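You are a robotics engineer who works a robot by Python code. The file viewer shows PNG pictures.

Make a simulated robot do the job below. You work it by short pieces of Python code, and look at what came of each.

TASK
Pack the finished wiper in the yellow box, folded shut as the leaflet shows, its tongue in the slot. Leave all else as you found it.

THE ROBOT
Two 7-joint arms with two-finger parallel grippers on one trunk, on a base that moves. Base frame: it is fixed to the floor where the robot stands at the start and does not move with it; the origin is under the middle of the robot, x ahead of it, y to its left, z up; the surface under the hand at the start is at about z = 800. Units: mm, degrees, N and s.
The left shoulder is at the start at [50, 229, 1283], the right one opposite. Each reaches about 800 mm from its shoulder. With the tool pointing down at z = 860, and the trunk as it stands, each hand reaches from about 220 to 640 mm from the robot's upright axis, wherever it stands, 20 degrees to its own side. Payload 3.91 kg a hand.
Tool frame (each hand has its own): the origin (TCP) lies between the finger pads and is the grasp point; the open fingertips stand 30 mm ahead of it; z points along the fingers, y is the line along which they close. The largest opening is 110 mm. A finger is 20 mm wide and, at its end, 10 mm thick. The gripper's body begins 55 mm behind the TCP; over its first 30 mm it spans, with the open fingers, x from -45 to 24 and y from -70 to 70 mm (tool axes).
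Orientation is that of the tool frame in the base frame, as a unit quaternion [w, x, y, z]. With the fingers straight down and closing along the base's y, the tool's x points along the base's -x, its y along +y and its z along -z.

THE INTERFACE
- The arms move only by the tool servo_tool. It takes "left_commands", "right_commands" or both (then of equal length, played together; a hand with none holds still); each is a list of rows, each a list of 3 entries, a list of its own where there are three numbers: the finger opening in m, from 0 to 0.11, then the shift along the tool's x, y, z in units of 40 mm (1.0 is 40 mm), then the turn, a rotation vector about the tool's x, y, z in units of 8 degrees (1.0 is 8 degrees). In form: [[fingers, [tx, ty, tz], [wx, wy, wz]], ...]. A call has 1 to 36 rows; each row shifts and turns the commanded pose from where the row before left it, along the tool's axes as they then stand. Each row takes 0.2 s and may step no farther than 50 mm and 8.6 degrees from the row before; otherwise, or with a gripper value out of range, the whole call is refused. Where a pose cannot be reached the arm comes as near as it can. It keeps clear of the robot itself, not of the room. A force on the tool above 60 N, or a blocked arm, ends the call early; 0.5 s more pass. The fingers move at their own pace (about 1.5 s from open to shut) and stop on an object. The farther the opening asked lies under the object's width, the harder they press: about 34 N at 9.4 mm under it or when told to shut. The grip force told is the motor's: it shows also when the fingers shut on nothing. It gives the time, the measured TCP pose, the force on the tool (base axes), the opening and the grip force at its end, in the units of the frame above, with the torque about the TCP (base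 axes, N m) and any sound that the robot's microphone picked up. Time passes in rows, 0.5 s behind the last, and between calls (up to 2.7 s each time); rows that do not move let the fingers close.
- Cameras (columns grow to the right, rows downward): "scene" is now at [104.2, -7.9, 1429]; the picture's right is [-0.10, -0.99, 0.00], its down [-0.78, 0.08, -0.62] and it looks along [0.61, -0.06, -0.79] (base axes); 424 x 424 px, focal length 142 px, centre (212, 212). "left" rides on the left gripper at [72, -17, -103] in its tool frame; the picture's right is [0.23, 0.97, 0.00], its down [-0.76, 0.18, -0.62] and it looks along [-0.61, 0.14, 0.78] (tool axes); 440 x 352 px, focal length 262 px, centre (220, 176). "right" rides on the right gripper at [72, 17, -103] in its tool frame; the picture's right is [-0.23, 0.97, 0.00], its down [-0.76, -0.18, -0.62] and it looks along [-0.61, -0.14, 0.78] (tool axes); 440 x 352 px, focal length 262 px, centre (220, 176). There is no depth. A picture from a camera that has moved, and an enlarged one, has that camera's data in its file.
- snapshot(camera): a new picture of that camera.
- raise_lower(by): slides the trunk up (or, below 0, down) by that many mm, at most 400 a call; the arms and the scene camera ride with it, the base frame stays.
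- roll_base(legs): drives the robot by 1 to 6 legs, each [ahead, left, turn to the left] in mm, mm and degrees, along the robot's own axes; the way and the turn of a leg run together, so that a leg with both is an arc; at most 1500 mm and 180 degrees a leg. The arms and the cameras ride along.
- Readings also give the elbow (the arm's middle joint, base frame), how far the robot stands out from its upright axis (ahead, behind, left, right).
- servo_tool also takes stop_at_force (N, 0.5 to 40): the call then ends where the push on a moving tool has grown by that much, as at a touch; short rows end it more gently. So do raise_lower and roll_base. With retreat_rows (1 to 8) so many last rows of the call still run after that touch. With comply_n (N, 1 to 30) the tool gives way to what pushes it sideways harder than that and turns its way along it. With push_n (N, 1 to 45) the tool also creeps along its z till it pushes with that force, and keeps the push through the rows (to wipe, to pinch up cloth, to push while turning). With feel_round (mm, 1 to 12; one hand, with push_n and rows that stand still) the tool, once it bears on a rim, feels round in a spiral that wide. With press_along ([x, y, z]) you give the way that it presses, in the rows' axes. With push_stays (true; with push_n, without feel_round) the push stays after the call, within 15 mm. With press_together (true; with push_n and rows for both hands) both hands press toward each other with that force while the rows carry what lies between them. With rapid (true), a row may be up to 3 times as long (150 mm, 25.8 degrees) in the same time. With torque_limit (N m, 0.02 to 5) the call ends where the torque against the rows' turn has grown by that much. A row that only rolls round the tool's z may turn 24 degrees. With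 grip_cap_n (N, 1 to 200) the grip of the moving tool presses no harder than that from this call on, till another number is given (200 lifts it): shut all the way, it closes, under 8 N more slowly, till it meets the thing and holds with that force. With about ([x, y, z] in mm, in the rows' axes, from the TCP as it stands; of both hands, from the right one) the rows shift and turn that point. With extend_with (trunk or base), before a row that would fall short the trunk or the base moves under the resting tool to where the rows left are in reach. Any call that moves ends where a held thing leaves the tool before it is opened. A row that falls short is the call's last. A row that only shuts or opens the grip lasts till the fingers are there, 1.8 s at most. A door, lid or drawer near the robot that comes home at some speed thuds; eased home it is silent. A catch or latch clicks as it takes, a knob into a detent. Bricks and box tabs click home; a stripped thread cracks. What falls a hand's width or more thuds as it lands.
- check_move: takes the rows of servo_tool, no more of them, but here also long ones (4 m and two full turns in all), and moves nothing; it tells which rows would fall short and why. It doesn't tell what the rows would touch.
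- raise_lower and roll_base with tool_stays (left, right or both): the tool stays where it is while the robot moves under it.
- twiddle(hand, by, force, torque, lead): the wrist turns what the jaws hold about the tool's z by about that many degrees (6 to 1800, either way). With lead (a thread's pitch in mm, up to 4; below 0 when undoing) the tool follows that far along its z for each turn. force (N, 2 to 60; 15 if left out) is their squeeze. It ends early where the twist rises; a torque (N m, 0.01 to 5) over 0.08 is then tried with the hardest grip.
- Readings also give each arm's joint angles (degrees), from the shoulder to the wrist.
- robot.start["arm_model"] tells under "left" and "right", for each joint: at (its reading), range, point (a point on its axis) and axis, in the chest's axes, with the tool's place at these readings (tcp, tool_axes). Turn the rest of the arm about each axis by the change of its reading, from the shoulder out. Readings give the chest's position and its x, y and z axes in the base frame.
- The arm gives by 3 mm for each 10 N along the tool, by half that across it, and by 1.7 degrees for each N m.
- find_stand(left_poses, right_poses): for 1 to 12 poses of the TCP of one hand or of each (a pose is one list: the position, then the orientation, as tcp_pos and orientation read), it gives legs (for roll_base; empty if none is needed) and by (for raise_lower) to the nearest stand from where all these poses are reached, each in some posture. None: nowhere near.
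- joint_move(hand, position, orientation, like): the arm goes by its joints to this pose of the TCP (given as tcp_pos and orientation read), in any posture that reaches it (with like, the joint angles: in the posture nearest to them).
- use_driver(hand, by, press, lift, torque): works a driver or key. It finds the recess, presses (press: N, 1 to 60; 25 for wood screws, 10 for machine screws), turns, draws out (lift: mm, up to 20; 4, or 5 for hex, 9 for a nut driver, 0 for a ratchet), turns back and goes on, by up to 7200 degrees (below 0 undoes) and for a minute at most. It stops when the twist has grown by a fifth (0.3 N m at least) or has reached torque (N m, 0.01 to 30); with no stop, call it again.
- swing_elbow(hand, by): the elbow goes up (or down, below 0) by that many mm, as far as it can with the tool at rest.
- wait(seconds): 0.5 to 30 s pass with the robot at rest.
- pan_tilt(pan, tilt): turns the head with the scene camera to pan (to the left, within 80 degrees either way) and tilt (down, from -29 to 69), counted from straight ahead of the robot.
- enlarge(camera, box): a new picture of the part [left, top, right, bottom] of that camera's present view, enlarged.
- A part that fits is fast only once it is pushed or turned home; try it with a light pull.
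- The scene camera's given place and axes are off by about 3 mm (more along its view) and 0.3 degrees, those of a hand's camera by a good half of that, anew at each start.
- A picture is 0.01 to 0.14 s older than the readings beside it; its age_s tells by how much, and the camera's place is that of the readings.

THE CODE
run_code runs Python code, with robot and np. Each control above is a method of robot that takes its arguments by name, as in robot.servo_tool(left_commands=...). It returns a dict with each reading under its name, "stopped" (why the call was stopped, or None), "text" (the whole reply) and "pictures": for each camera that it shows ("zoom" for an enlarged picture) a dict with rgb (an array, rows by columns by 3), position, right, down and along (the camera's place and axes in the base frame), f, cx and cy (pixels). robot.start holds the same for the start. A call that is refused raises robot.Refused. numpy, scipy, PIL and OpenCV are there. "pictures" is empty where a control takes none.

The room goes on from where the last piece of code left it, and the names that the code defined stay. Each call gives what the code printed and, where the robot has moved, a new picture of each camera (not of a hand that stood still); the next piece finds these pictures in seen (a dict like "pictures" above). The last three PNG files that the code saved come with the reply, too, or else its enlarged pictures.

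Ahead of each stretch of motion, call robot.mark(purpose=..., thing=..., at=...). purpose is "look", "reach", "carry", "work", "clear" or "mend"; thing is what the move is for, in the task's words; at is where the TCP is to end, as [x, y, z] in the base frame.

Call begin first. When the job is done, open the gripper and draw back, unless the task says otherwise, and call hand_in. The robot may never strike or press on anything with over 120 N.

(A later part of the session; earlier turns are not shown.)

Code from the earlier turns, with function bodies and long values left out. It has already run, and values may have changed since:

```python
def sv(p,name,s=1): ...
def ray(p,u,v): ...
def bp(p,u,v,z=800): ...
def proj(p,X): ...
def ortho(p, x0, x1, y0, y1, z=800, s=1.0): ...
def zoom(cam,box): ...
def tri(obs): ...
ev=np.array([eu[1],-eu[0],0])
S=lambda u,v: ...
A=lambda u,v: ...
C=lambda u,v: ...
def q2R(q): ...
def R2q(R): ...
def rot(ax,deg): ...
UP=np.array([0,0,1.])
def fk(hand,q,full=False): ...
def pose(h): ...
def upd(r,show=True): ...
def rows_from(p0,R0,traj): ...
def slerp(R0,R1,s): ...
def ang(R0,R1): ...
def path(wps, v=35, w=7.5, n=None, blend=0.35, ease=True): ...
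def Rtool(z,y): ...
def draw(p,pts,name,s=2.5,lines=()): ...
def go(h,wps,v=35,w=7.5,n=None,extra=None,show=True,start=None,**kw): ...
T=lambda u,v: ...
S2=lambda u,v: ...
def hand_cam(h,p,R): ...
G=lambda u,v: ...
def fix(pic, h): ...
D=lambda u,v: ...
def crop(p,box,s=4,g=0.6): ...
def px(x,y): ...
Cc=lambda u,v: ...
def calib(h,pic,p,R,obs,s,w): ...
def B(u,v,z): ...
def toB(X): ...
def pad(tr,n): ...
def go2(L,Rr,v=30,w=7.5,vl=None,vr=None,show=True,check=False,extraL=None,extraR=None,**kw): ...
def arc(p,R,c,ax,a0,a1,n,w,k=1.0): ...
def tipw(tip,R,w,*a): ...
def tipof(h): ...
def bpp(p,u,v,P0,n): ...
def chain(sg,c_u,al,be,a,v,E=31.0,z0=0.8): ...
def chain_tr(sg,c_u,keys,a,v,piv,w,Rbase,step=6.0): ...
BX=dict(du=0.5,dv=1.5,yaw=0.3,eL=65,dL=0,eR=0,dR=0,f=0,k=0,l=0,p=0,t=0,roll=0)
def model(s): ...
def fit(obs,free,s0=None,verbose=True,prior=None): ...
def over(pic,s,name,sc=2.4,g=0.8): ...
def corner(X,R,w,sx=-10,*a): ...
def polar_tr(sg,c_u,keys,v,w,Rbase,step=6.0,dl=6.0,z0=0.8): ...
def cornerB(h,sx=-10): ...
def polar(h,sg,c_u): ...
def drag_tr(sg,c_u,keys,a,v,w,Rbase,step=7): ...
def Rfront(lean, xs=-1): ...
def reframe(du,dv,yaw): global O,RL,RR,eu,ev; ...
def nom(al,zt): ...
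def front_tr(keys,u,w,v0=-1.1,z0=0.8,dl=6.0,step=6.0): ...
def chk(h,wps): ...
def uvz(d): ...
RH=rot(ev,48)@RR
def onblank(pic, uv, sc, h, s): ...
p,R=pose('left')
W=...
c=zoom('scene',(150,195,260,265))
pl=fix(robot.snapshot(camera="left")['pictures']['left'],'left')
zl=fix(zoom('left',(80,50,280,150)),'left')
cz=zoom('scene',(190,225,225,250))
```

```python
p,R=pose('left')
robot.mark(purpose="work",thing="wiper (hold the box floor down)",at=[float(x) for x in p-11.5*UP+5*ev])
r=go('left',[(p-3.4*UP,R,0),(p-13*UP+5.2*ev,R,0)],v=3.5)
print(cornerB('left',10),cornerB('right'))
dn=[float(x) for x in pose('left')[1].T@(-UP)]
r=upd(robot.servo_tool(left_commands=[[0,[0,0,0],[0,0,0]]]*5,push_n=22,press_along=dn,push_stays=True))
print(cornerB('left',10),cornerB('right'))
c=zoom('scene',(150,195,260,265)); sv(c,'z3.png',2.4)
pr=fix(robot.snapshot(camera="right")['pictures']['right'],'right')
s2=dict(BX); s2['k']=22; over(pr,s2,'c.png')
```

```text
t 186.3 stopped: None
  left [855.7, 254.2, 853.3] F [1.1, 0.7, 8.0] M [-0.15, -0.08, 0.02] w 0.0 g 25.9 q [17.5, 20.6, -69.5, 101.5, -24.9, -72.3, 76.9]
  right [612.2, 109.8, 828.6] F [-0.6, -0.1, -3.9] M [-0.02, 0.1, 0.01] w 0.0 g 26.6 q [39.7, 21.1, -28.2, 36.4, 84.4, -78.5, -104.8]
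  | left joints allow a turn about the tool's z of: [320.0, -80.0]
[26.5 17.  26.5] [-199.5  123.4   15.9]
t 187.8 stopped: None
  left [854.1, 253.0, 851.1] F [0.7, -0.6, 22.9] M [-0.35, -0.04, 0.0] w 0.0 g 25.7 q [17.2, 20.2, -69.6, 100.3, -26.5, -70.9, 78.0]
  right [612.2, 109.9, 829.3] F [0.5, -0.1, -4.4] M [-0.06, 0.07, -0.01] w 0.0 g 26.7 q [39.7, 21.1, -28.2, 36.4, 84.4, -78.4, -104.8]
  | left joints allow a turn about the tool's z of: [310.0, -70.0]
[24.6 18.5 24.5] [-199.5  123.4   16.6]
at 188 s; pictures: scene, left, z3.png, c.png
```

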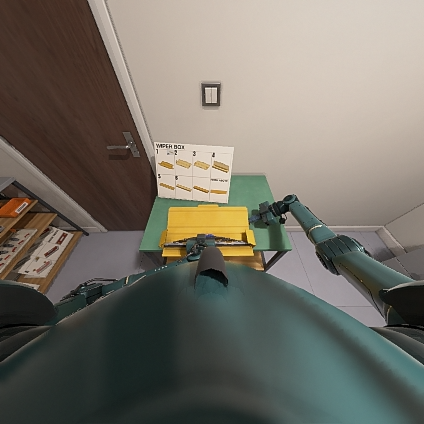

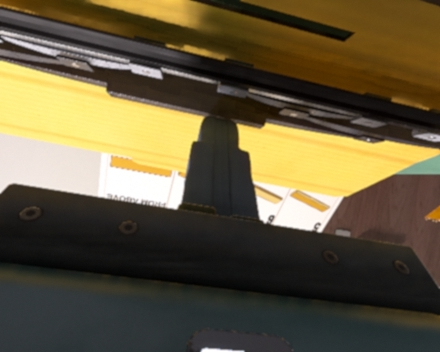

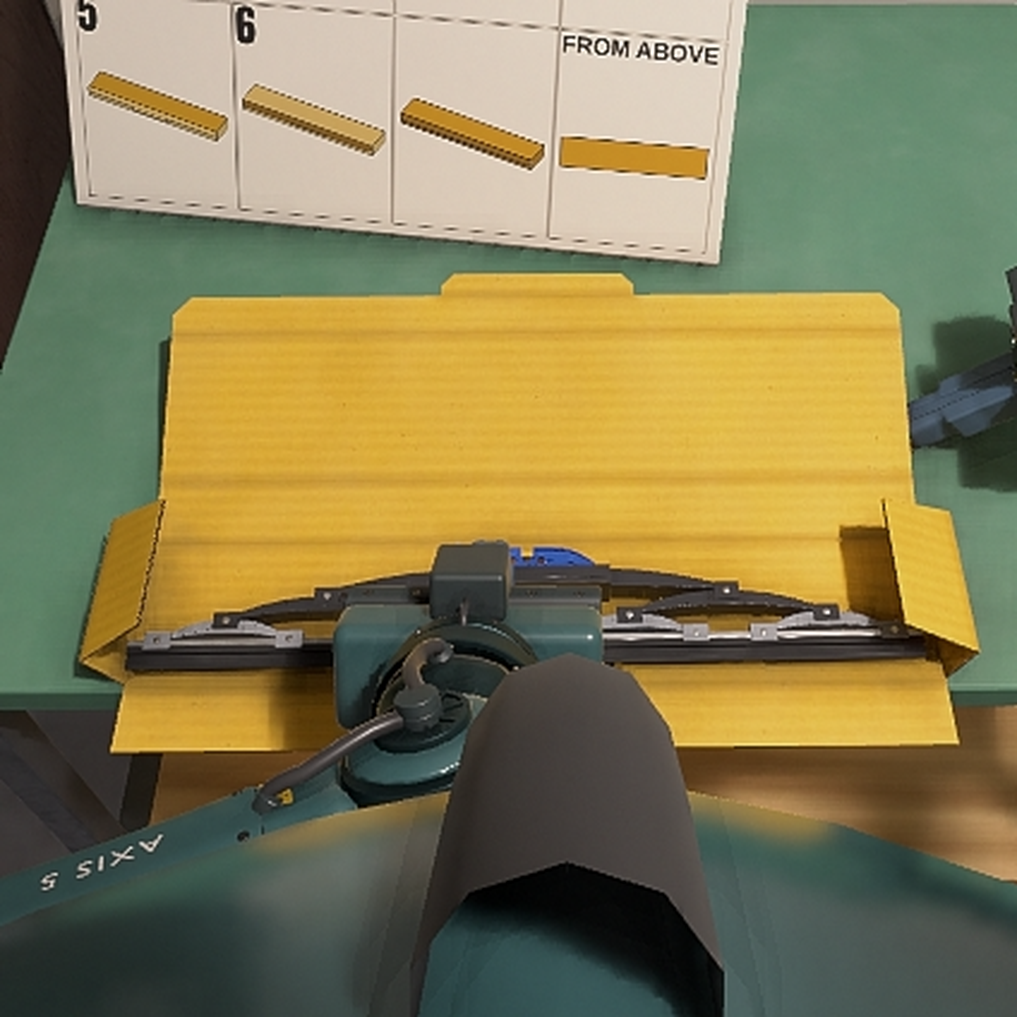

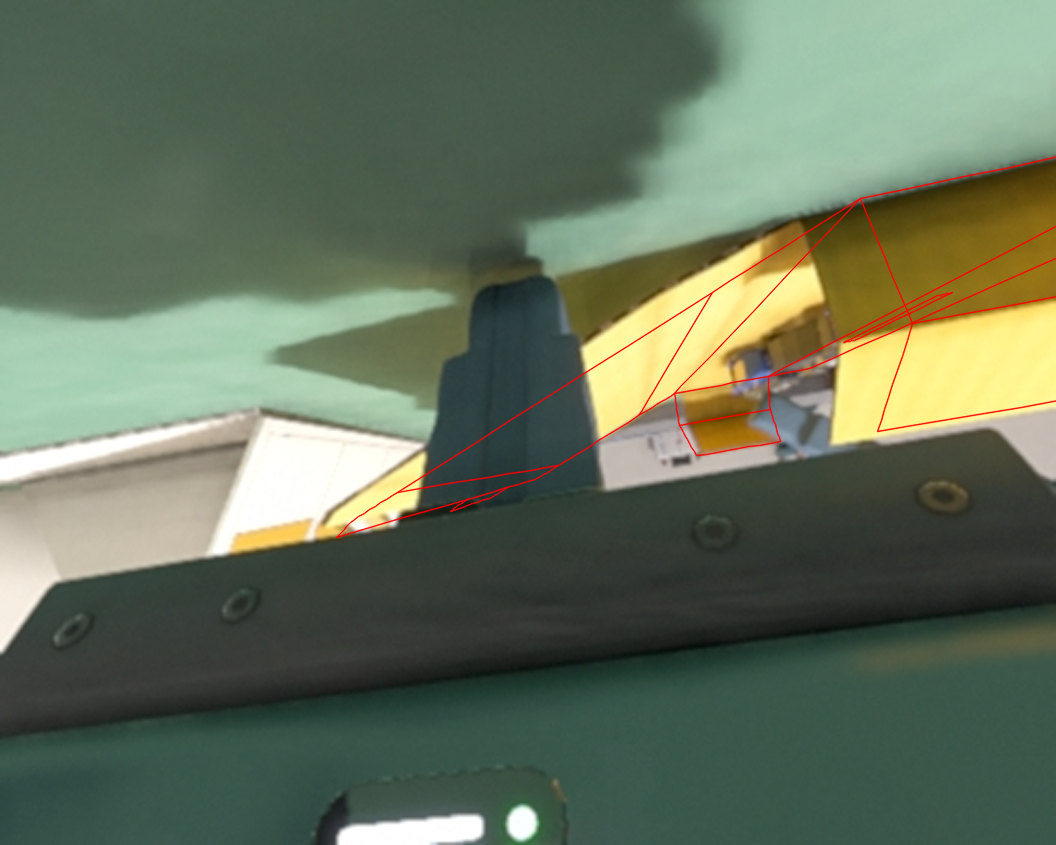

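```python
obs=[(c,2.4,{'FL':(110,753),'FR':(958,744),'T0L':(441,295),'T0R':(635,294),'P0L':(173,316),'P0R':(899,310),'EfL':(80,660),'EfR':(980,650),'DbL':(165,501),'DbR':(884,499),'EbR':(950,511),'EbL':(113,521)})]
s1=fit(obs,['du','dv','yaw','k','l','eL','dL','eR','dR'])
s1=fit(obs,['du','dv','yaw','k','eL','dL','eR','dR'])
s2=dict(s1); s2['dv']+=3.3; s2['du']+=1
over(pr,s2,'c.png')
pl=fix(robot.snapshot(camera="left")['pictures']['left'],'left'); over(pl,s2,'b.png')
M=model(s2); print({k:toB(M[k]) for k in ('BfL','BfR','BbL','BbR','KR','LR')})
```

```text
{'du': -0.5, 'dv': -29.9, 'yaw': -1.0, 'k': 17.9, 'l': 3.0, 'eL': 65.3, 'dL': 76.2, 'eR': 74.1, 'dR': 77.3} res mm [-1.2 -0.8  2.1 -0.6 -0.2  0.9 -1.   0.6 -0.6 -0.3  1.1 -0.2 -0.3  0.4
  0.1  0.4  0.3 -0.5 -0.2 -0.2  0.  -0.1 -0.1 -0.5]
{'du': -0.5, 'dv': -29.9, 'yaw': -1.0, 'k': 20.1, 'eL': 65.3, 'dL': 76.2, 'eR': 74.1, 'dR': 77.2} res mm [-1.2 -0.8  2.1 -0.6 -0.2  1.  -1.   0.6 -0.6 -0.3  1.1 -0.3 -0.3  0.5
  0.1  0.4  0.3 -0.5 -0.2 -0.2  0.  -0.1 -0.1 -0.5]
{'BfL': array([209.1, -30.3,   1.2]), 'BfR': array([-208.2,  -22.9,    1.2]), 'BbL': array([210.5,  49.3,   1.2]), 'BbR': array([-206.8,   56.7,    1.2]), 'KR': array([-206.2,   90.7,   13.6]), 'LR': array([-204.8,  168.8,   42.2])}
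at 188 s; pictures: c.png, b.png
```

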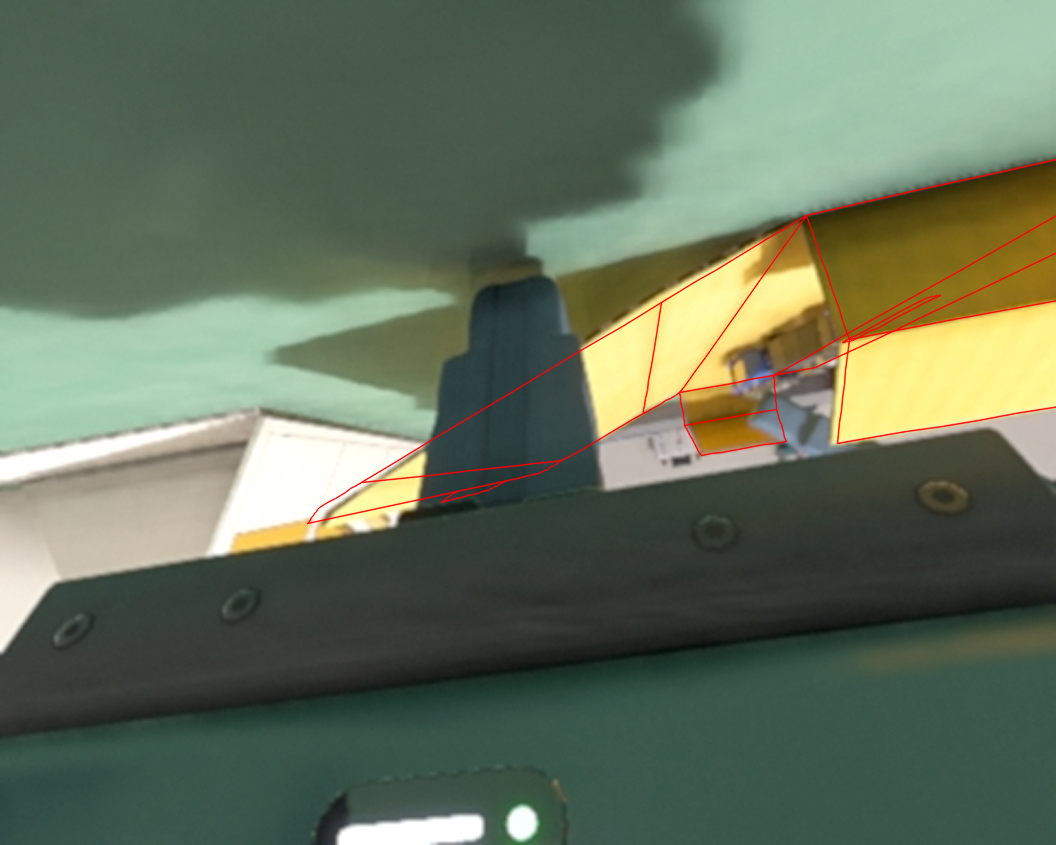

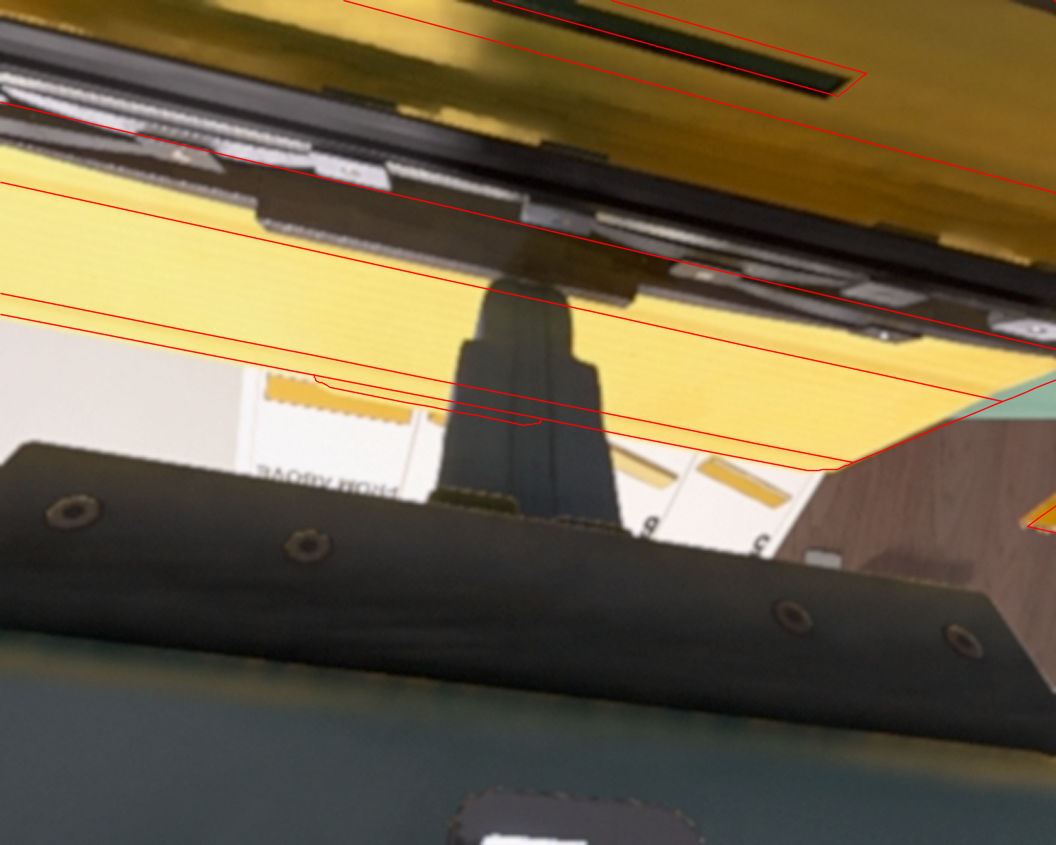

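```python
BX.update(du=0.3,dv=-26.3,yaw=-1.0,eL=65,dL=76,eR=74,dR=77,k=18,l=3)
def lid_tr(keys,vc=57.0,ue=-205.8,R=None,dl=7.0):
    R=RH if R is None else R; out=[]; zt=uvz(R[:,2])
    for k0,k1 in zip(keys[:-1],keys[1:]):
        k0=np.array(k0,float);k1=np.array(k1,float); d=k1-k0
        n=int(np.ceil(np.hypot(d[0],np.radians(d[1])*(k0[0]+k1[0])/2)/dl))
        for s in np.linspace(0,1,n+1)[1:]:
            rr,th,dd=k0+s*d
            out.append(corner(B(ue+dd,vc+rr*np.cos(np.radians(th))+10,1.2+rr*np.sin(np.radians(th))+dd*zt[2]/zt[0]),R,0))
    return out
tr=lid_tr([(59.8,20.4,6.3),(80,35,10),(94,55,13.5)])
print(len(tr),chk('right',tr+lid_tr([(94,55,13.5),(98,90,14)])))
robot.mark(purpose="work",thing="yellow box (hold the floor, fold the back wall and lid up)",at=[float(x) for x in tr[-1][0]])
r=upd(robot.servo_tool(left_commands=[[0,[0,0,0],[0,0,0]]]*3,push_n=32,press_along=dn,push_stays=True))
p,R=pose('right')
r=upd(robot.servo_tool(right_commands=rows_from(p,R,tr)))
print(cornerB('left',10),cornerB('right'))
c=zoom('scene',(150,195,260,265)); sv(c,'z3.png',2.4)
pr=fix(robot.snapshot(camera="right")['pictures']['right'],'right')
s2=dict(BX); s2['k']=46; s2['l']=14; over(pr,s2,'c.png')
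```

```text
9 every row is in reach
t 188.5 stopped: None
  left [853.9, 252.5, 850.8] F [0.7, 0.9, 31.4] M [-0.56, -0.09, 0.02] w 0.0 g 25.5 q [17.0, 20.2, -69.6, 99.9, -27.3, -70.4, 78.5]
  right [612.1, 110.1, 829.7] F [-0.7, -0.1, -3.6] M [-0.06, 0.08, -0.05] w 0.0 g 26.4 q [39.7, 21.1, -28.2, 36.3, 84.4, -78.4, -104.8]
  | left joints allow a turn about the tool's z of: [310.0, -70.0]
t 190.7 stopped: None
  left [852.1, 250.9, 850.8] F [0.0, -0.7, 30.3] M [-0.57, -0.05, -0.01] w 0.0 g 25.4 q [17.0, 20.2, -69.6, 99.9, -27.4, -70.3, 78.5]
  right [618.7, 114.2, 880.1] F [-2.9, -0.4, -3.4] M [-0.08, 0.06, 0.02] w 0.0 g 26.6 q [36.3, 25.7, -27.2, 53.2, 84.1, -81.4, -93.2]
  | right joints allow a turn about the tool's z of: [260.0, -70.0]
[22.3 20.8 24.5] [-192.7  119.5   67.3]
at 191 s; pictures: scene, right, z3.png, c.png
```

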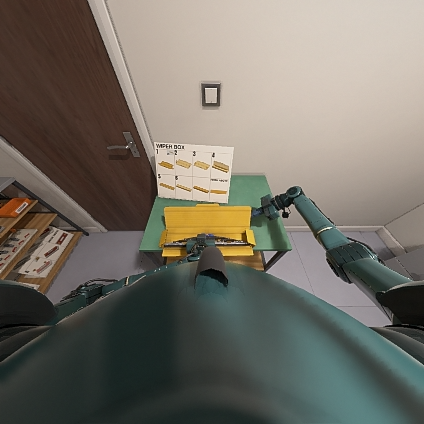

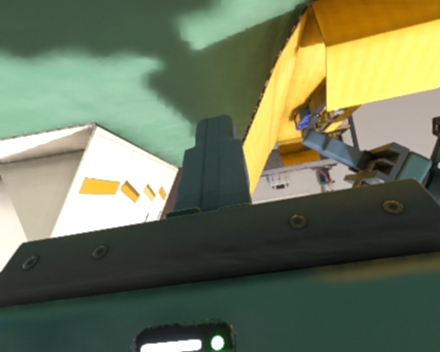

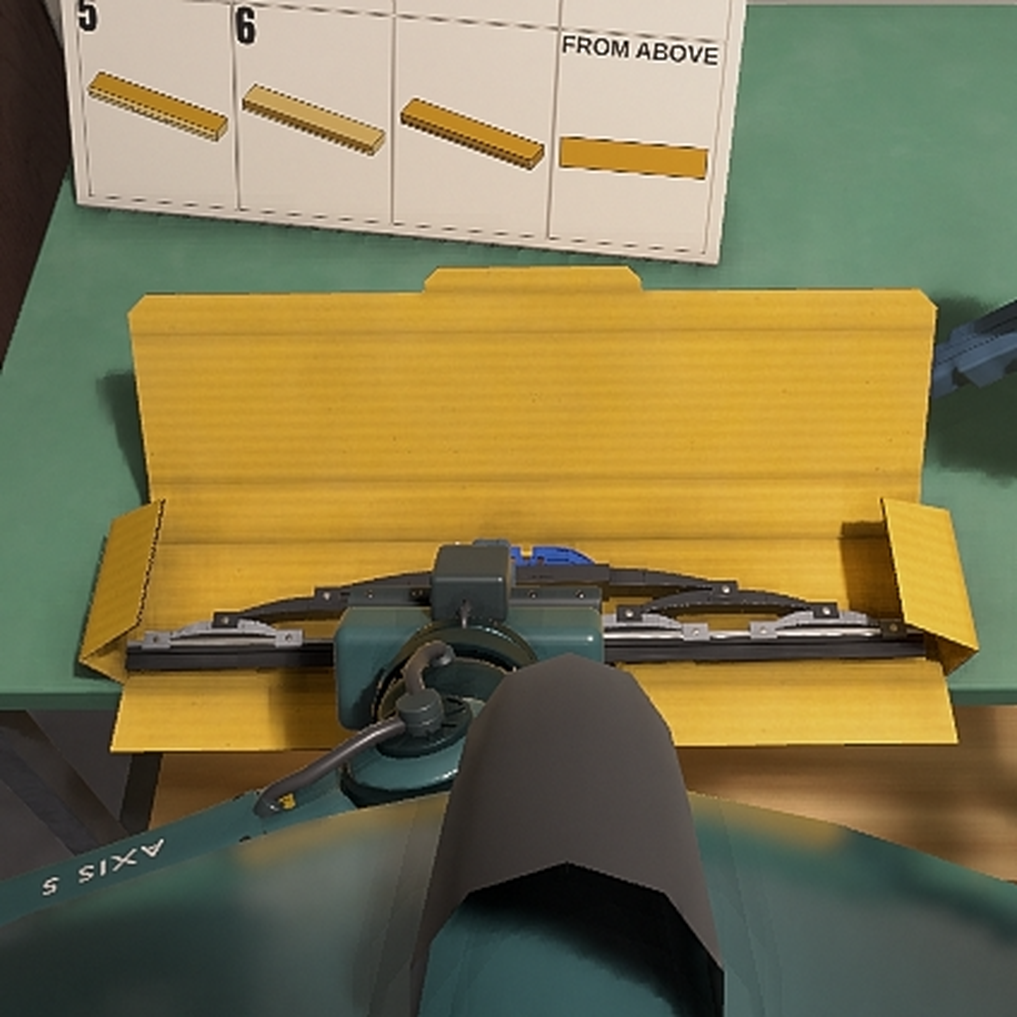

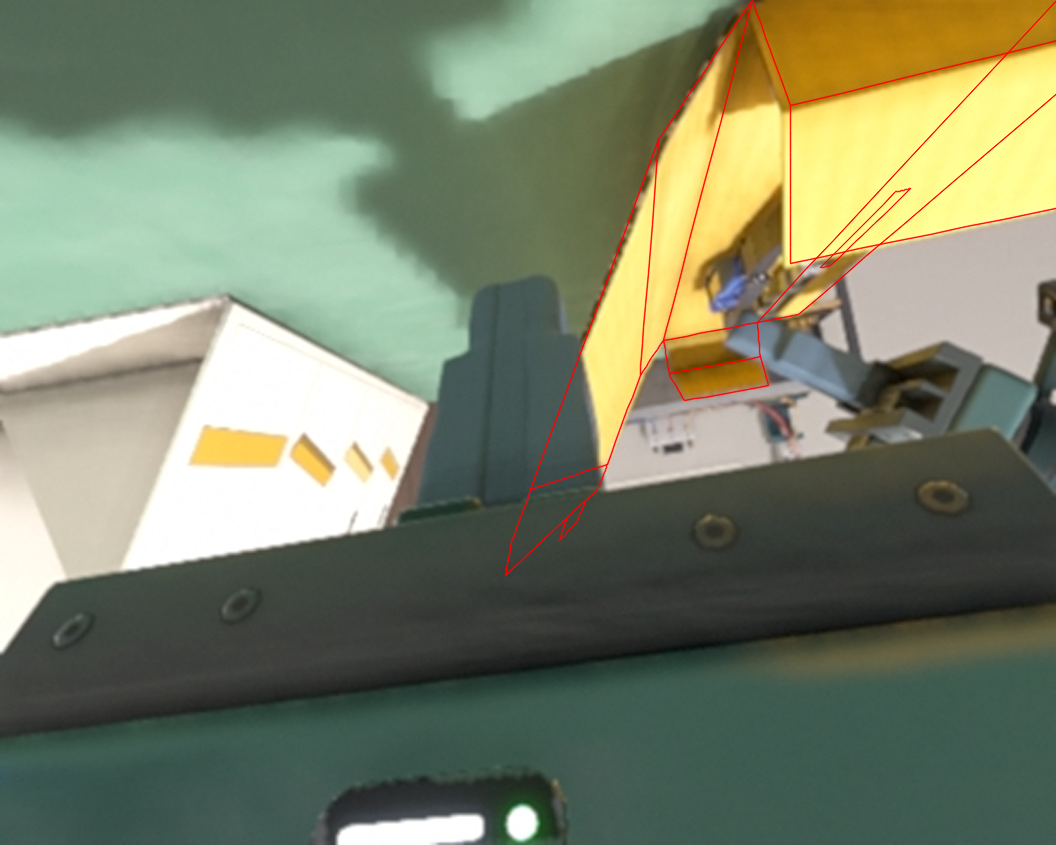

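```python
tr=lid_tr([(94,55,13.3),(86,80,13.3),(82,100,13.3)],dl=8)
robot.mark(purpose="work",thing="yellow box (fold the back wall and lid up)",at=[float(x) for x in tr[-1][0]])
p,R=pose('right')
r=upd(robot.servo_tool(right_commands=rows_from(p,R,tr+[tr[-1]]*3)))
print(cornerB('left',10),cornerB('right'))
c=zoom('scene',(150,195,260,265)); sv(c,'z3.png',2.4)
pr=fix(robot.snapshot(camera="right")['pictures']['right'],'right')
s2=dict(BX); s2['k']=82; s2['l']=30; over(pr,s2,'c.png')
```

```text
t 193.4 stopped: None
  left [852.0, 251.2, 850.8] F [0.1, 0.3, 30.3] M [-0.51, -0.05, -0.04] w 0.0 g 25.6 q [17.0, 20.2, -69.6, 100.0, -27.4, -70.4, 78.5]
  right [613.9, 176.9, 885.8] F [-0.3, -4.7, 3.3] M [-0.08, -0.04, -0.1] w 0.0 g 26.5 q [22.5, 33.5, -25.0, 75.3, 87.1, -78.2, -84.9]
  | right joints allow a turn about the tool's z of: [260.0, -80.0]
[22.2 20.5 24.5] [-192.    56.6   73.4]
at 193 s; pictures: scene, right, z3.png, c.png
```

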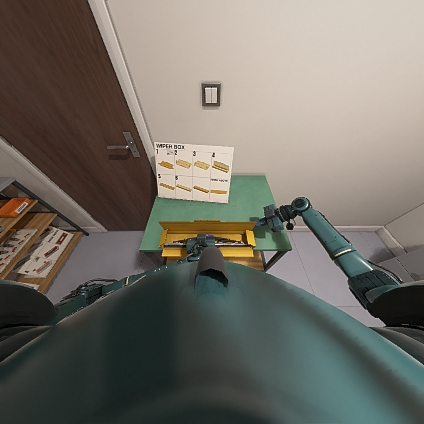

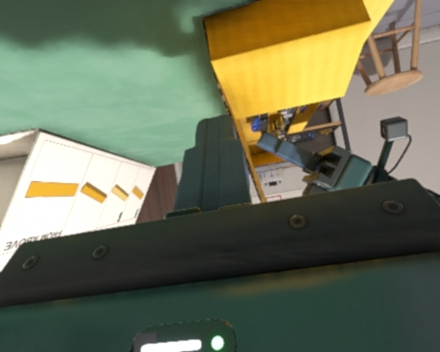

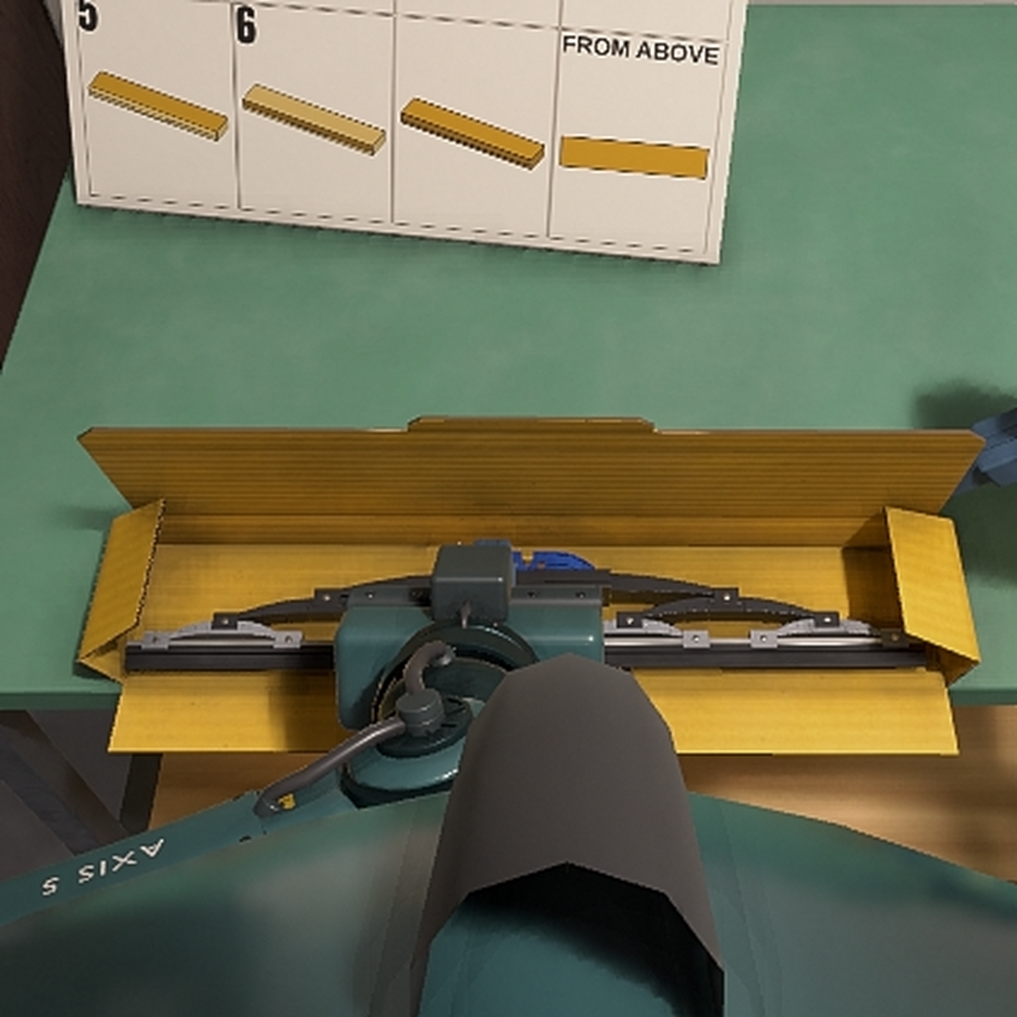

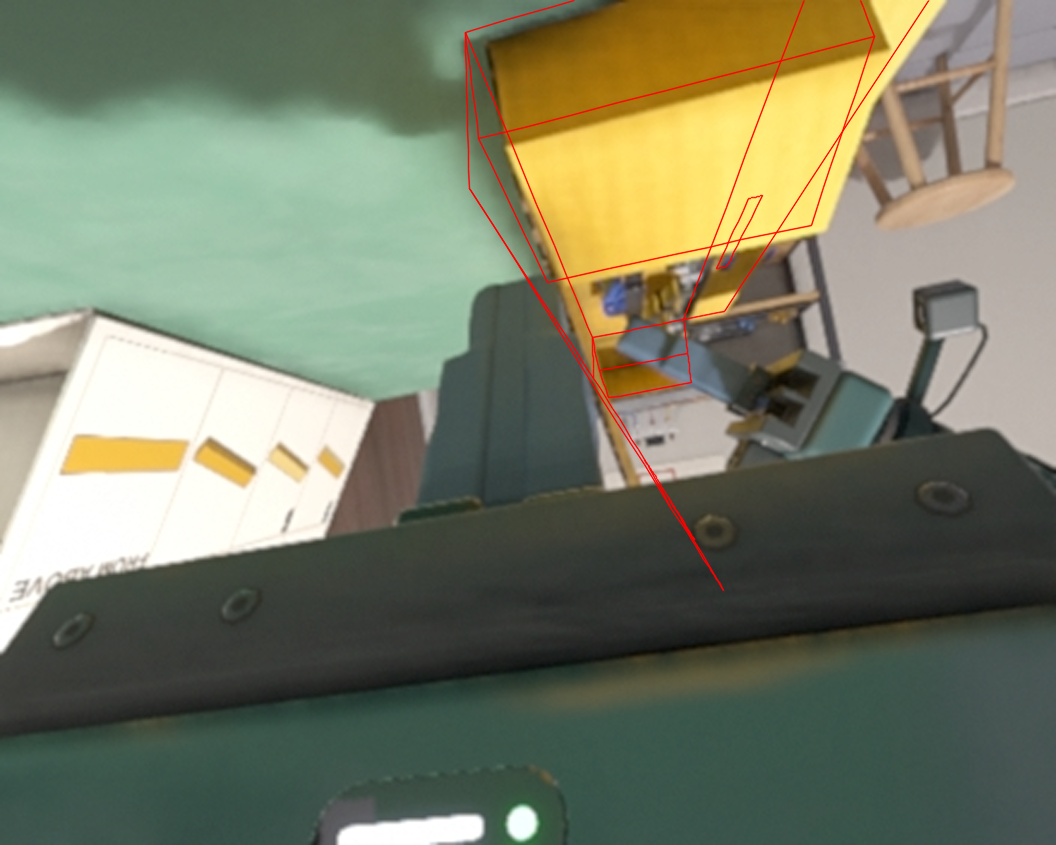

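```python
obs=[(c,2.4,{'FL':(108,752),'FR':(959,755),'P0L':(78,438),'P1L':(93,428),'P0R':(985,441),'P1R':(969,431),'T0L':(408,429),'T0R':(656,431),'EfL':(79,661),'EfR':(981,662),'DbL':(165,501),'DbR':(886,507),'EbR':(953,519),'EbL':(113,521)})]
s1=fit(obs,['du','dv','yaw','k','l','eL','dL','eR','dR'],s0=dict(BX,k=85,l=20))
s2=fit([(pr,2.4,{'BbR':(490,43),'EbR':(508,148),'EfR':(888,47),'DfR':(823,234),'DbR':(563,288)})],['du','dv','eR','dR'],s0=s1)
over(pr,s2,'c.png')
pl=fix(robot.snapshot(camera="left")['pictures']['left'],'left'); over(pl,s2,'b.png')
M=model(s2); print({k:toB(M[k]) for k in ('BfL','BfR','BbL','BbR','KR','LR')})
```

```text
{'du': -0.0, 'dv': -33.1, 'yaw': -0.3, 'k': 66.0, 'l': 40.8, 'eL': 65.1, 'dL': 75.8, 'eR': 74.5, 'dR': 76.4} res mm [-1.4 -0.1  1.7 -0.4  0.  -0.8 -0.   0.8  0.5 -1.2  0.3  0.3  0.3  0.7
 -1.1 -0.  -0.5  0.   0.1 -0.1  0.1 -0.3  0.   0.  -0.2  0.7  0.2 -0.4]
{'du': 7.2, 'dv': -28.4, 'eR': 73.3, 'dR': 75.4} res mm [ 0.1 -0.1 -0.5 -0.7 -0.2  0.6  0.  -0.1  0.6 -0. ]
{'BfL': array([215.9, -29.4,   1.2]), 'BfR': array([-201.5,  -27.4,    1.2]), 'BbL': array([216.3,  50.2,   1.2]), 'BbR': array([-201.1,   52.2,    1.2]), 'KR': array([-201. ,   66.9,   34.3]), 'LR': array([-201.2,   42.9,  113.9])}
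at 193 s; pictures: c.png, b.png
```

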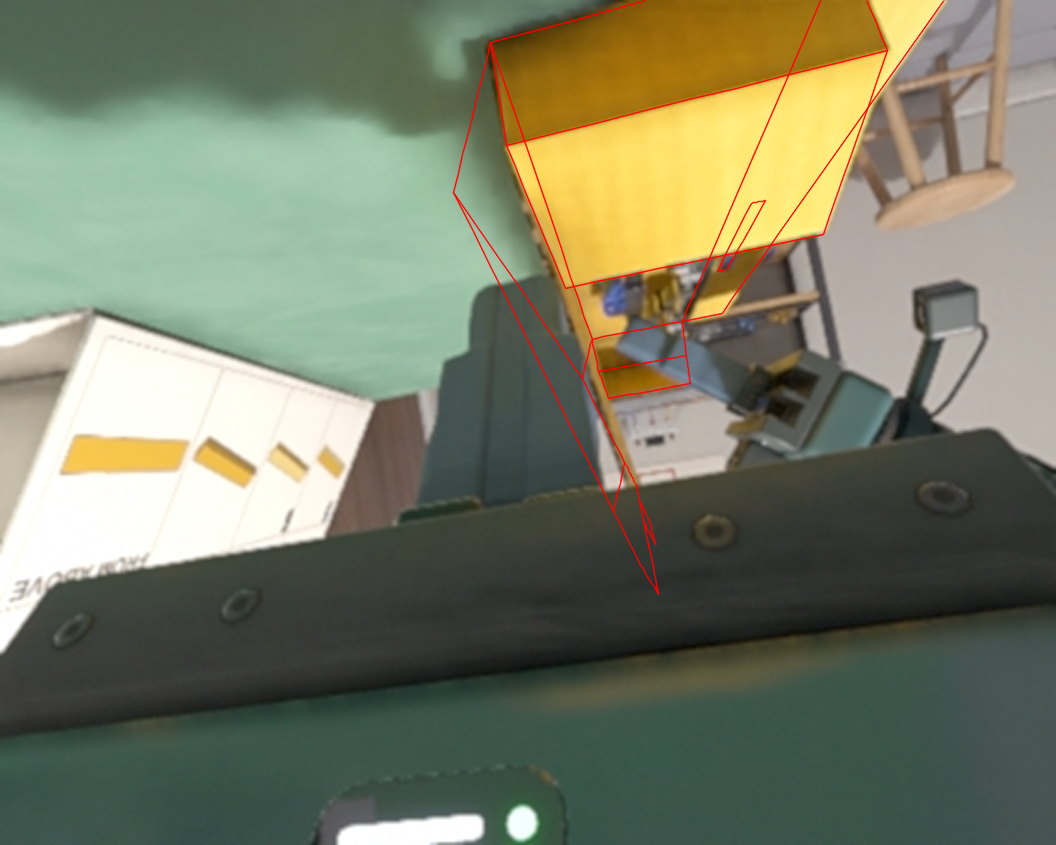

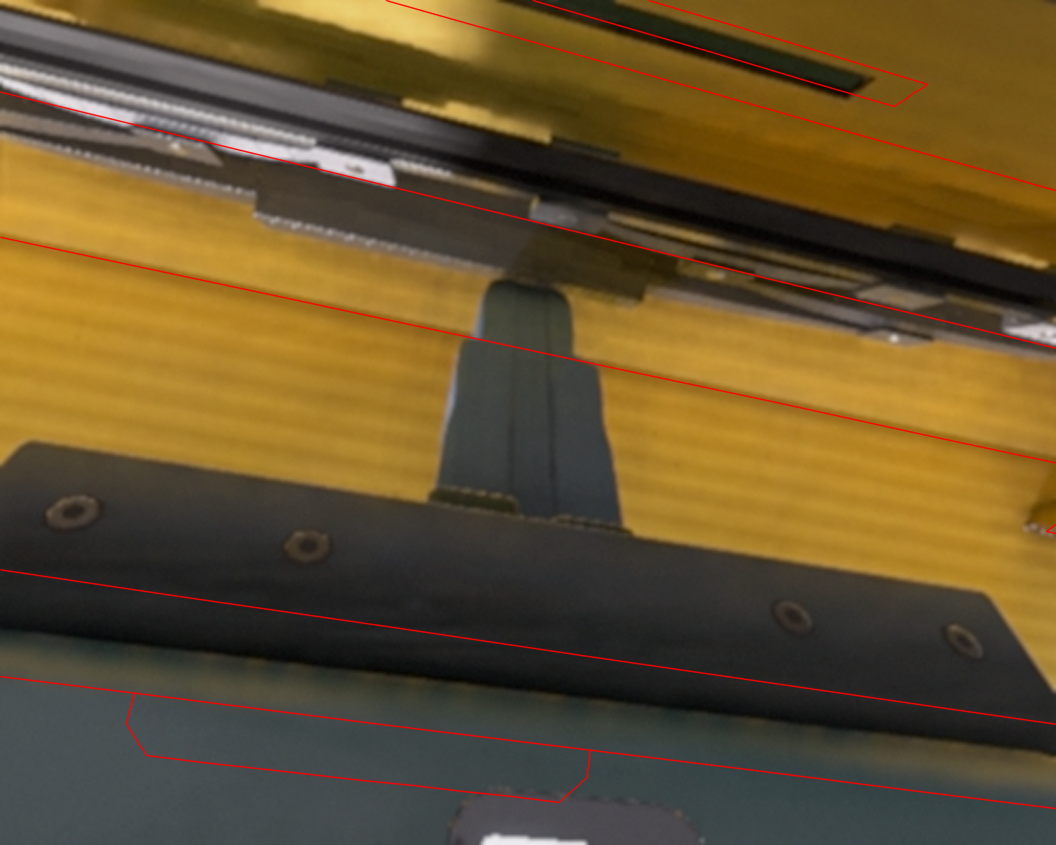

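```python
zr=fix(zoom('right',(235,100,315,164)),'right'); sv(zr,'z1.png',2.2)
zl=fix(zoom('left',(170,80,290,150)),'left'); sv(zl,'z2.png',2.2)
pl_,Rl_=pose('left')
for sx in (10,-10):
    for sy in (-10,10): print(sx,sy,np.round(proj(zr,pl_+Rl_@np.array([sx,sy,30.]))*2.2))
```

```text
10 -10 [343. 342.]
10 10 [341. 376.]
-10 -10 [258. 502.]
-10 10 [261. 528.]
at 193 s; pictures: z1.png, z2.png
```

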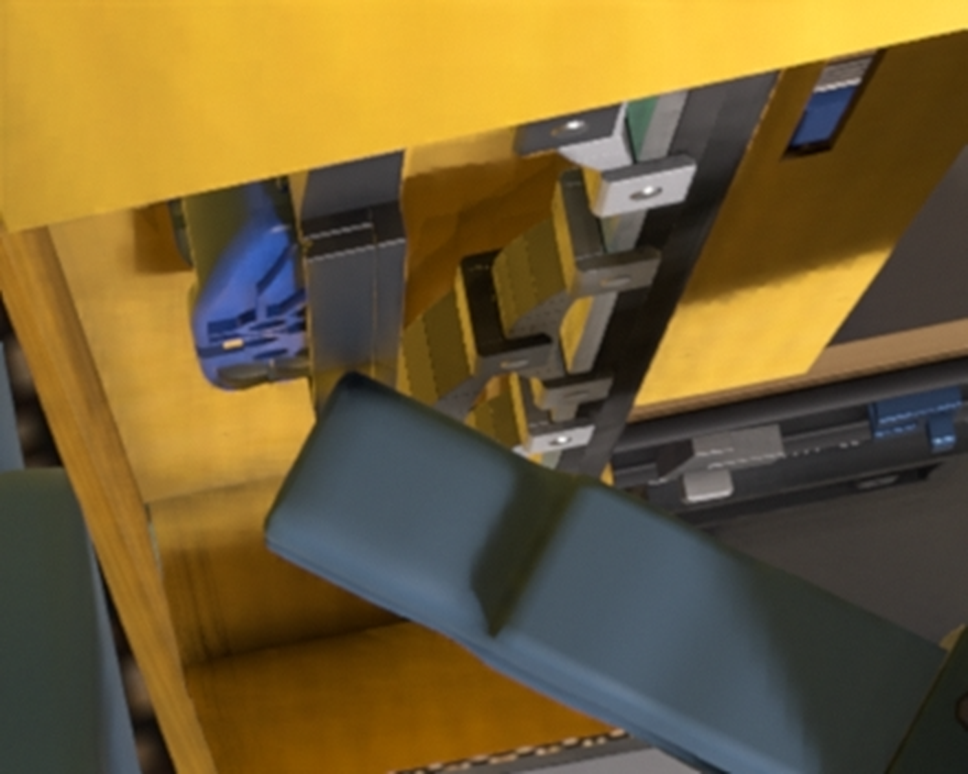

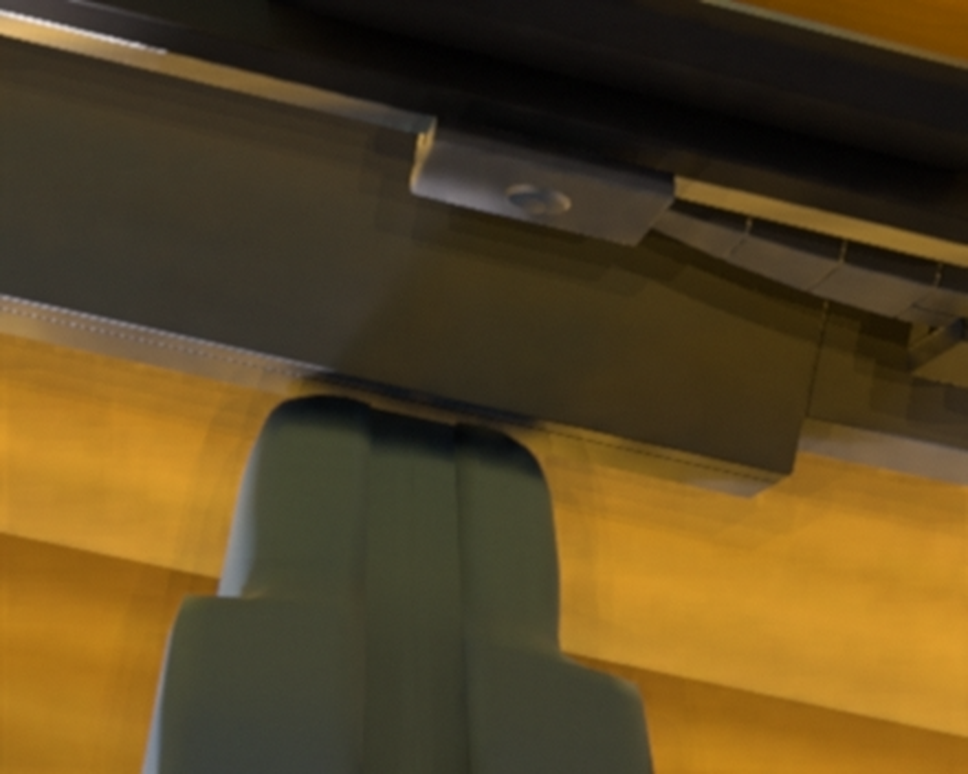

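```python
BX.update(du=0.8,dv=-29.3,yaw=-0.3,k=45,l=6)
uh=-100; v0=-28.8
Rf55=Rfront(55)
W=[corner(B(-203,88,76),RH,0,-10,0.6),corner(B(-224,97,82),RH,0,-10,0.6),corner(B(-232,30,90),slerp(RH,Rf55,0.15),0),corner(B(-165,-62,55),slerp(RH,Rf55,0.65),0),corner(B(-106,-88,-6),Rf55,0),corner(B(uh,-70,-18),Rf55,0,-10,0.5),corner(B(uh,-51,-15),Rf55,0,-10,0.4)]
def ftr(keys,u=uh,v0=v0,z0=1.0,dl=5.0,step=6.0):
    # keys: r, theta, n (offset of the corner outside the wall), lean
    out=[]
    for k0,k1 in zip(keys[:-1],keys[1:]):
        k0=np.array(k0,float);k1=np.array(k1,float); d=k1-k0
        n=int(np.ceil(max(np.hypot(np.hypot(d[0],d[2]),np.radians(d[1])*(k0[0]+k1[0])/2)/dl,abs(d[3])/step,0.01)))
        for s in np.linspace(0,1,n+1)[1:]:
            rr,th,nn,le=k0+s*d; c_,s_=np.cos(np.radians(th)),np.sin(np.radians(th))
            out.append(corner(B(u,v0-rr*c_-nn*s_,z0+rr*s_-nn*c_),Rfront(le),0))
    return out
A=ftr([(22.2,0,16,55),(22.2,0,9,55),(24,18,3.8,55),(25.5,35,0.8,55),(26.5,55,0.8,55)])
Bt=ftr([(26.5,55,0.8,55),(27,85,0.8,55),(28,115,0.8,45),(28,150,0.8,20)])
p,R=pose('right'); tr=path([(p,R,0)]+W,v=35); print(len(tr),len(A),len(Bt))
print(chk('right',tr)); print(chk('right',W[3:]+A+Bt))
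```

```text
20 8 11
right hand would fall short: row 16, 17, 18, 20 (row 16: the arm would meet the robot's body; short by 9.0 mm and 3.0 degrees; another posture of the arm reaches the last pose; with extend_with the robot looks for a place from which the rows are in reach)
right hand would fall short: row 2, 3, 4, 5, 6, 7, 22, 23 (row 2: the arm would meet the robot's body; short by 21.0 mm and 7.0 degrees; another posture of the arm reaches the last pose; with extend_with the robot looks for a place from which the rows are in reach)
at 193 s; pictures: scene
```

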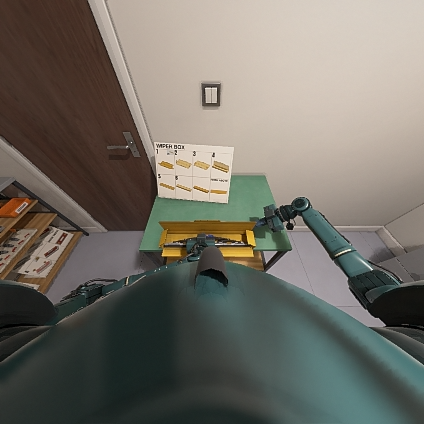

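```python
def Rfy(le,psi): return rot(UP,psi)@Rfront(le)
print([uvz(Rfy(50,20)[:,i]) for i in range(3)])
for le,psi in [(45,0),(50,0),(45,15),(50,15),(55,15),(50,25),(55,25),(55,35)]:
    Rr=Rfy(le,psi)
    W_=[corner(B(-232,30,90),slerp(RH,Rr,0.15),0),corner(B(-165,-62,55),slerp(RH,Rr,0.65),0),corner(B(-106,-76,-6),Rr,0),corner(B(uh,-68,-18),Rr,0),corner(B(uh,-51,-17),Rr,0),corner(B(uh,-50,10),Rr,0),corner(B(uh,-29,28),Rr,0)]
    print(le,psi,chk('right',W_)[:170])
```

```text
[array([-0.22, -0.6 , -0.77]), array([ 0.94, -0.34, -0.  ]), array([ 0.26,  0.72, -0.64])]
45 0 every row is in reach
50 0 right hand would fall short: row 4, 5 (row 4: the arm would meet the robot's body; short by 11.0 mm and 0.0 degrees; another posture of the arm reaches the last pose; wit
45 15 every row is in reach
50 15 right hand would fall short: row 4 (row 4: the arm would meet the robot's body; short by 12.0 mm and 0.0 degrees; another posture of the arm reaches the last pose; with e
55 15 right hand would fall short: row 3, 4, 5 (row 3: the arm would meet the robot's body; short by 16.0 mm and 5.0 degrees; another posture of the arm reaches the last pose; 
50 25 every row is in reach
55 25 right hand would fall short: row 3, 4, 5, 6, 7 (row 3: the arm would meet the robot's body; short by 17.0 mm and 4.0 degrees; another posture of the arm reaches the last 
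55 35 every row is in reach
at 193 s; pictures: scene
```

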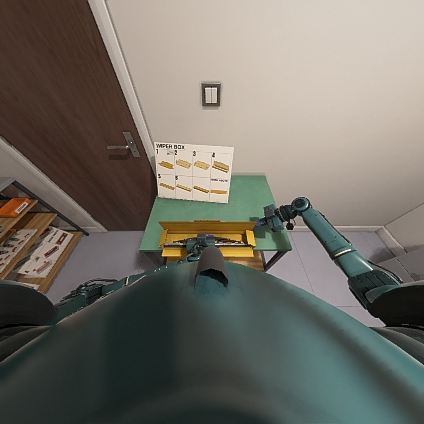

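```python
PSI=10
def ftr(keys,u=uh,v0=v0-1.7,z0=1.0,dl=5.0,step=6.0):
    out=[]
    for k0,k1 in zip(keys[:-1],keys[1:]):
        k0=np.array(k0,float);k1=np.array(k1,float); d=k1-k0
        n=int(np.ceil(max(np.hypot(np.hypot(d[0],d[2]),np.radians(d[1])*(k0[0]+k1[0])/2)/dl,abs(d[3])/step,0.01)))
        for s in np.linspace(0,1,n+1)[1:]:
            rr,th,nn,le=k0+s*d; c_,s_=np.cos(np.radians(th)),np.sin(np.radians(th))
            out.append(corner(B(u,v0-rr*c_-nn*s_,z0+rr*s_-nn*c_),Rfy(le,PSI),0))
    return out
Rk=Rfy(46,PSI)
# the commanded pose is about 3.5 mm ahead of the measured one (the lid pushes back), so start from there
p,R=pose('right'); pc=tr_last=lid_tr([(82,99,13.3),(82,100,13.3)])[-1][0]
print(toB(pc)-toB(p))
W=[corner(B(-203,88,76),RH,0,-10,0.6),corner(B(-224,97,82),RH,0,-10,0.6),corner(B(-232,30,90),slerp(RH,Rk,0.15),0),corner(B(-170,-58,58),slerp(RH,Rk,0.65),0),corner(B(-110,-78,4),Rk,0),corner(B(uh-1,-72,-20),Rk,0,-10,0.5),corner(B(uh,-53,-17),Rk,0,-10,0.4)]
tr=path([(pc,RH,0)]+W,v=35); rows=rows_from(pc,RH,tr)
t=robot.check_move(right_commands=rows)['text']; print(len(rows),t)
if 'every row is in reach' in t:
    robot.mark(purpose="reach",thing="yellow box front wall",at=[float(x) for x in W[-1][0]])
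    r=upd(robot.servo_tool(right_commands=rows))
    print(cornerB('left',10),cornerB('right'))
    c=zoom('scene',(150,195,260,265)); sv(c,'z3.png',2.4)
    pr=fix(robot.snapshot(camera="right")['pictures']['right'],'right'); over(pr,BX,'c.png')
```

```text
[-0.4 -3.9 -3.2]
19 every row is in reach
t 200.0 stopped: None
  left [851.7, 251.0, 850.7] F [0.1, 0.0, 32.2] M [-0.58, -0.07, 0.01] w 0.0 g 25.7 q [17.0, 20.1, -69.6, 99.9, -27.5, -70.4, 78.5]
  right [717.2, 322.8, 797.5] F [-0.3, 1.0, -0.2] M [0.0, 0.01, 0.01] w 0.0 g 26.9 q [40.2, 31.5, -111.9, 106.1, 160.8, 72.1, -73.4]
  | right joints allow a turn about the tool's z of: [210.0, -100.0]
[21.9 20.7 24.4] [-100.5  -51.9  -16.3]
at 200 s; pictures: scene, right, z3.png, c.png
```

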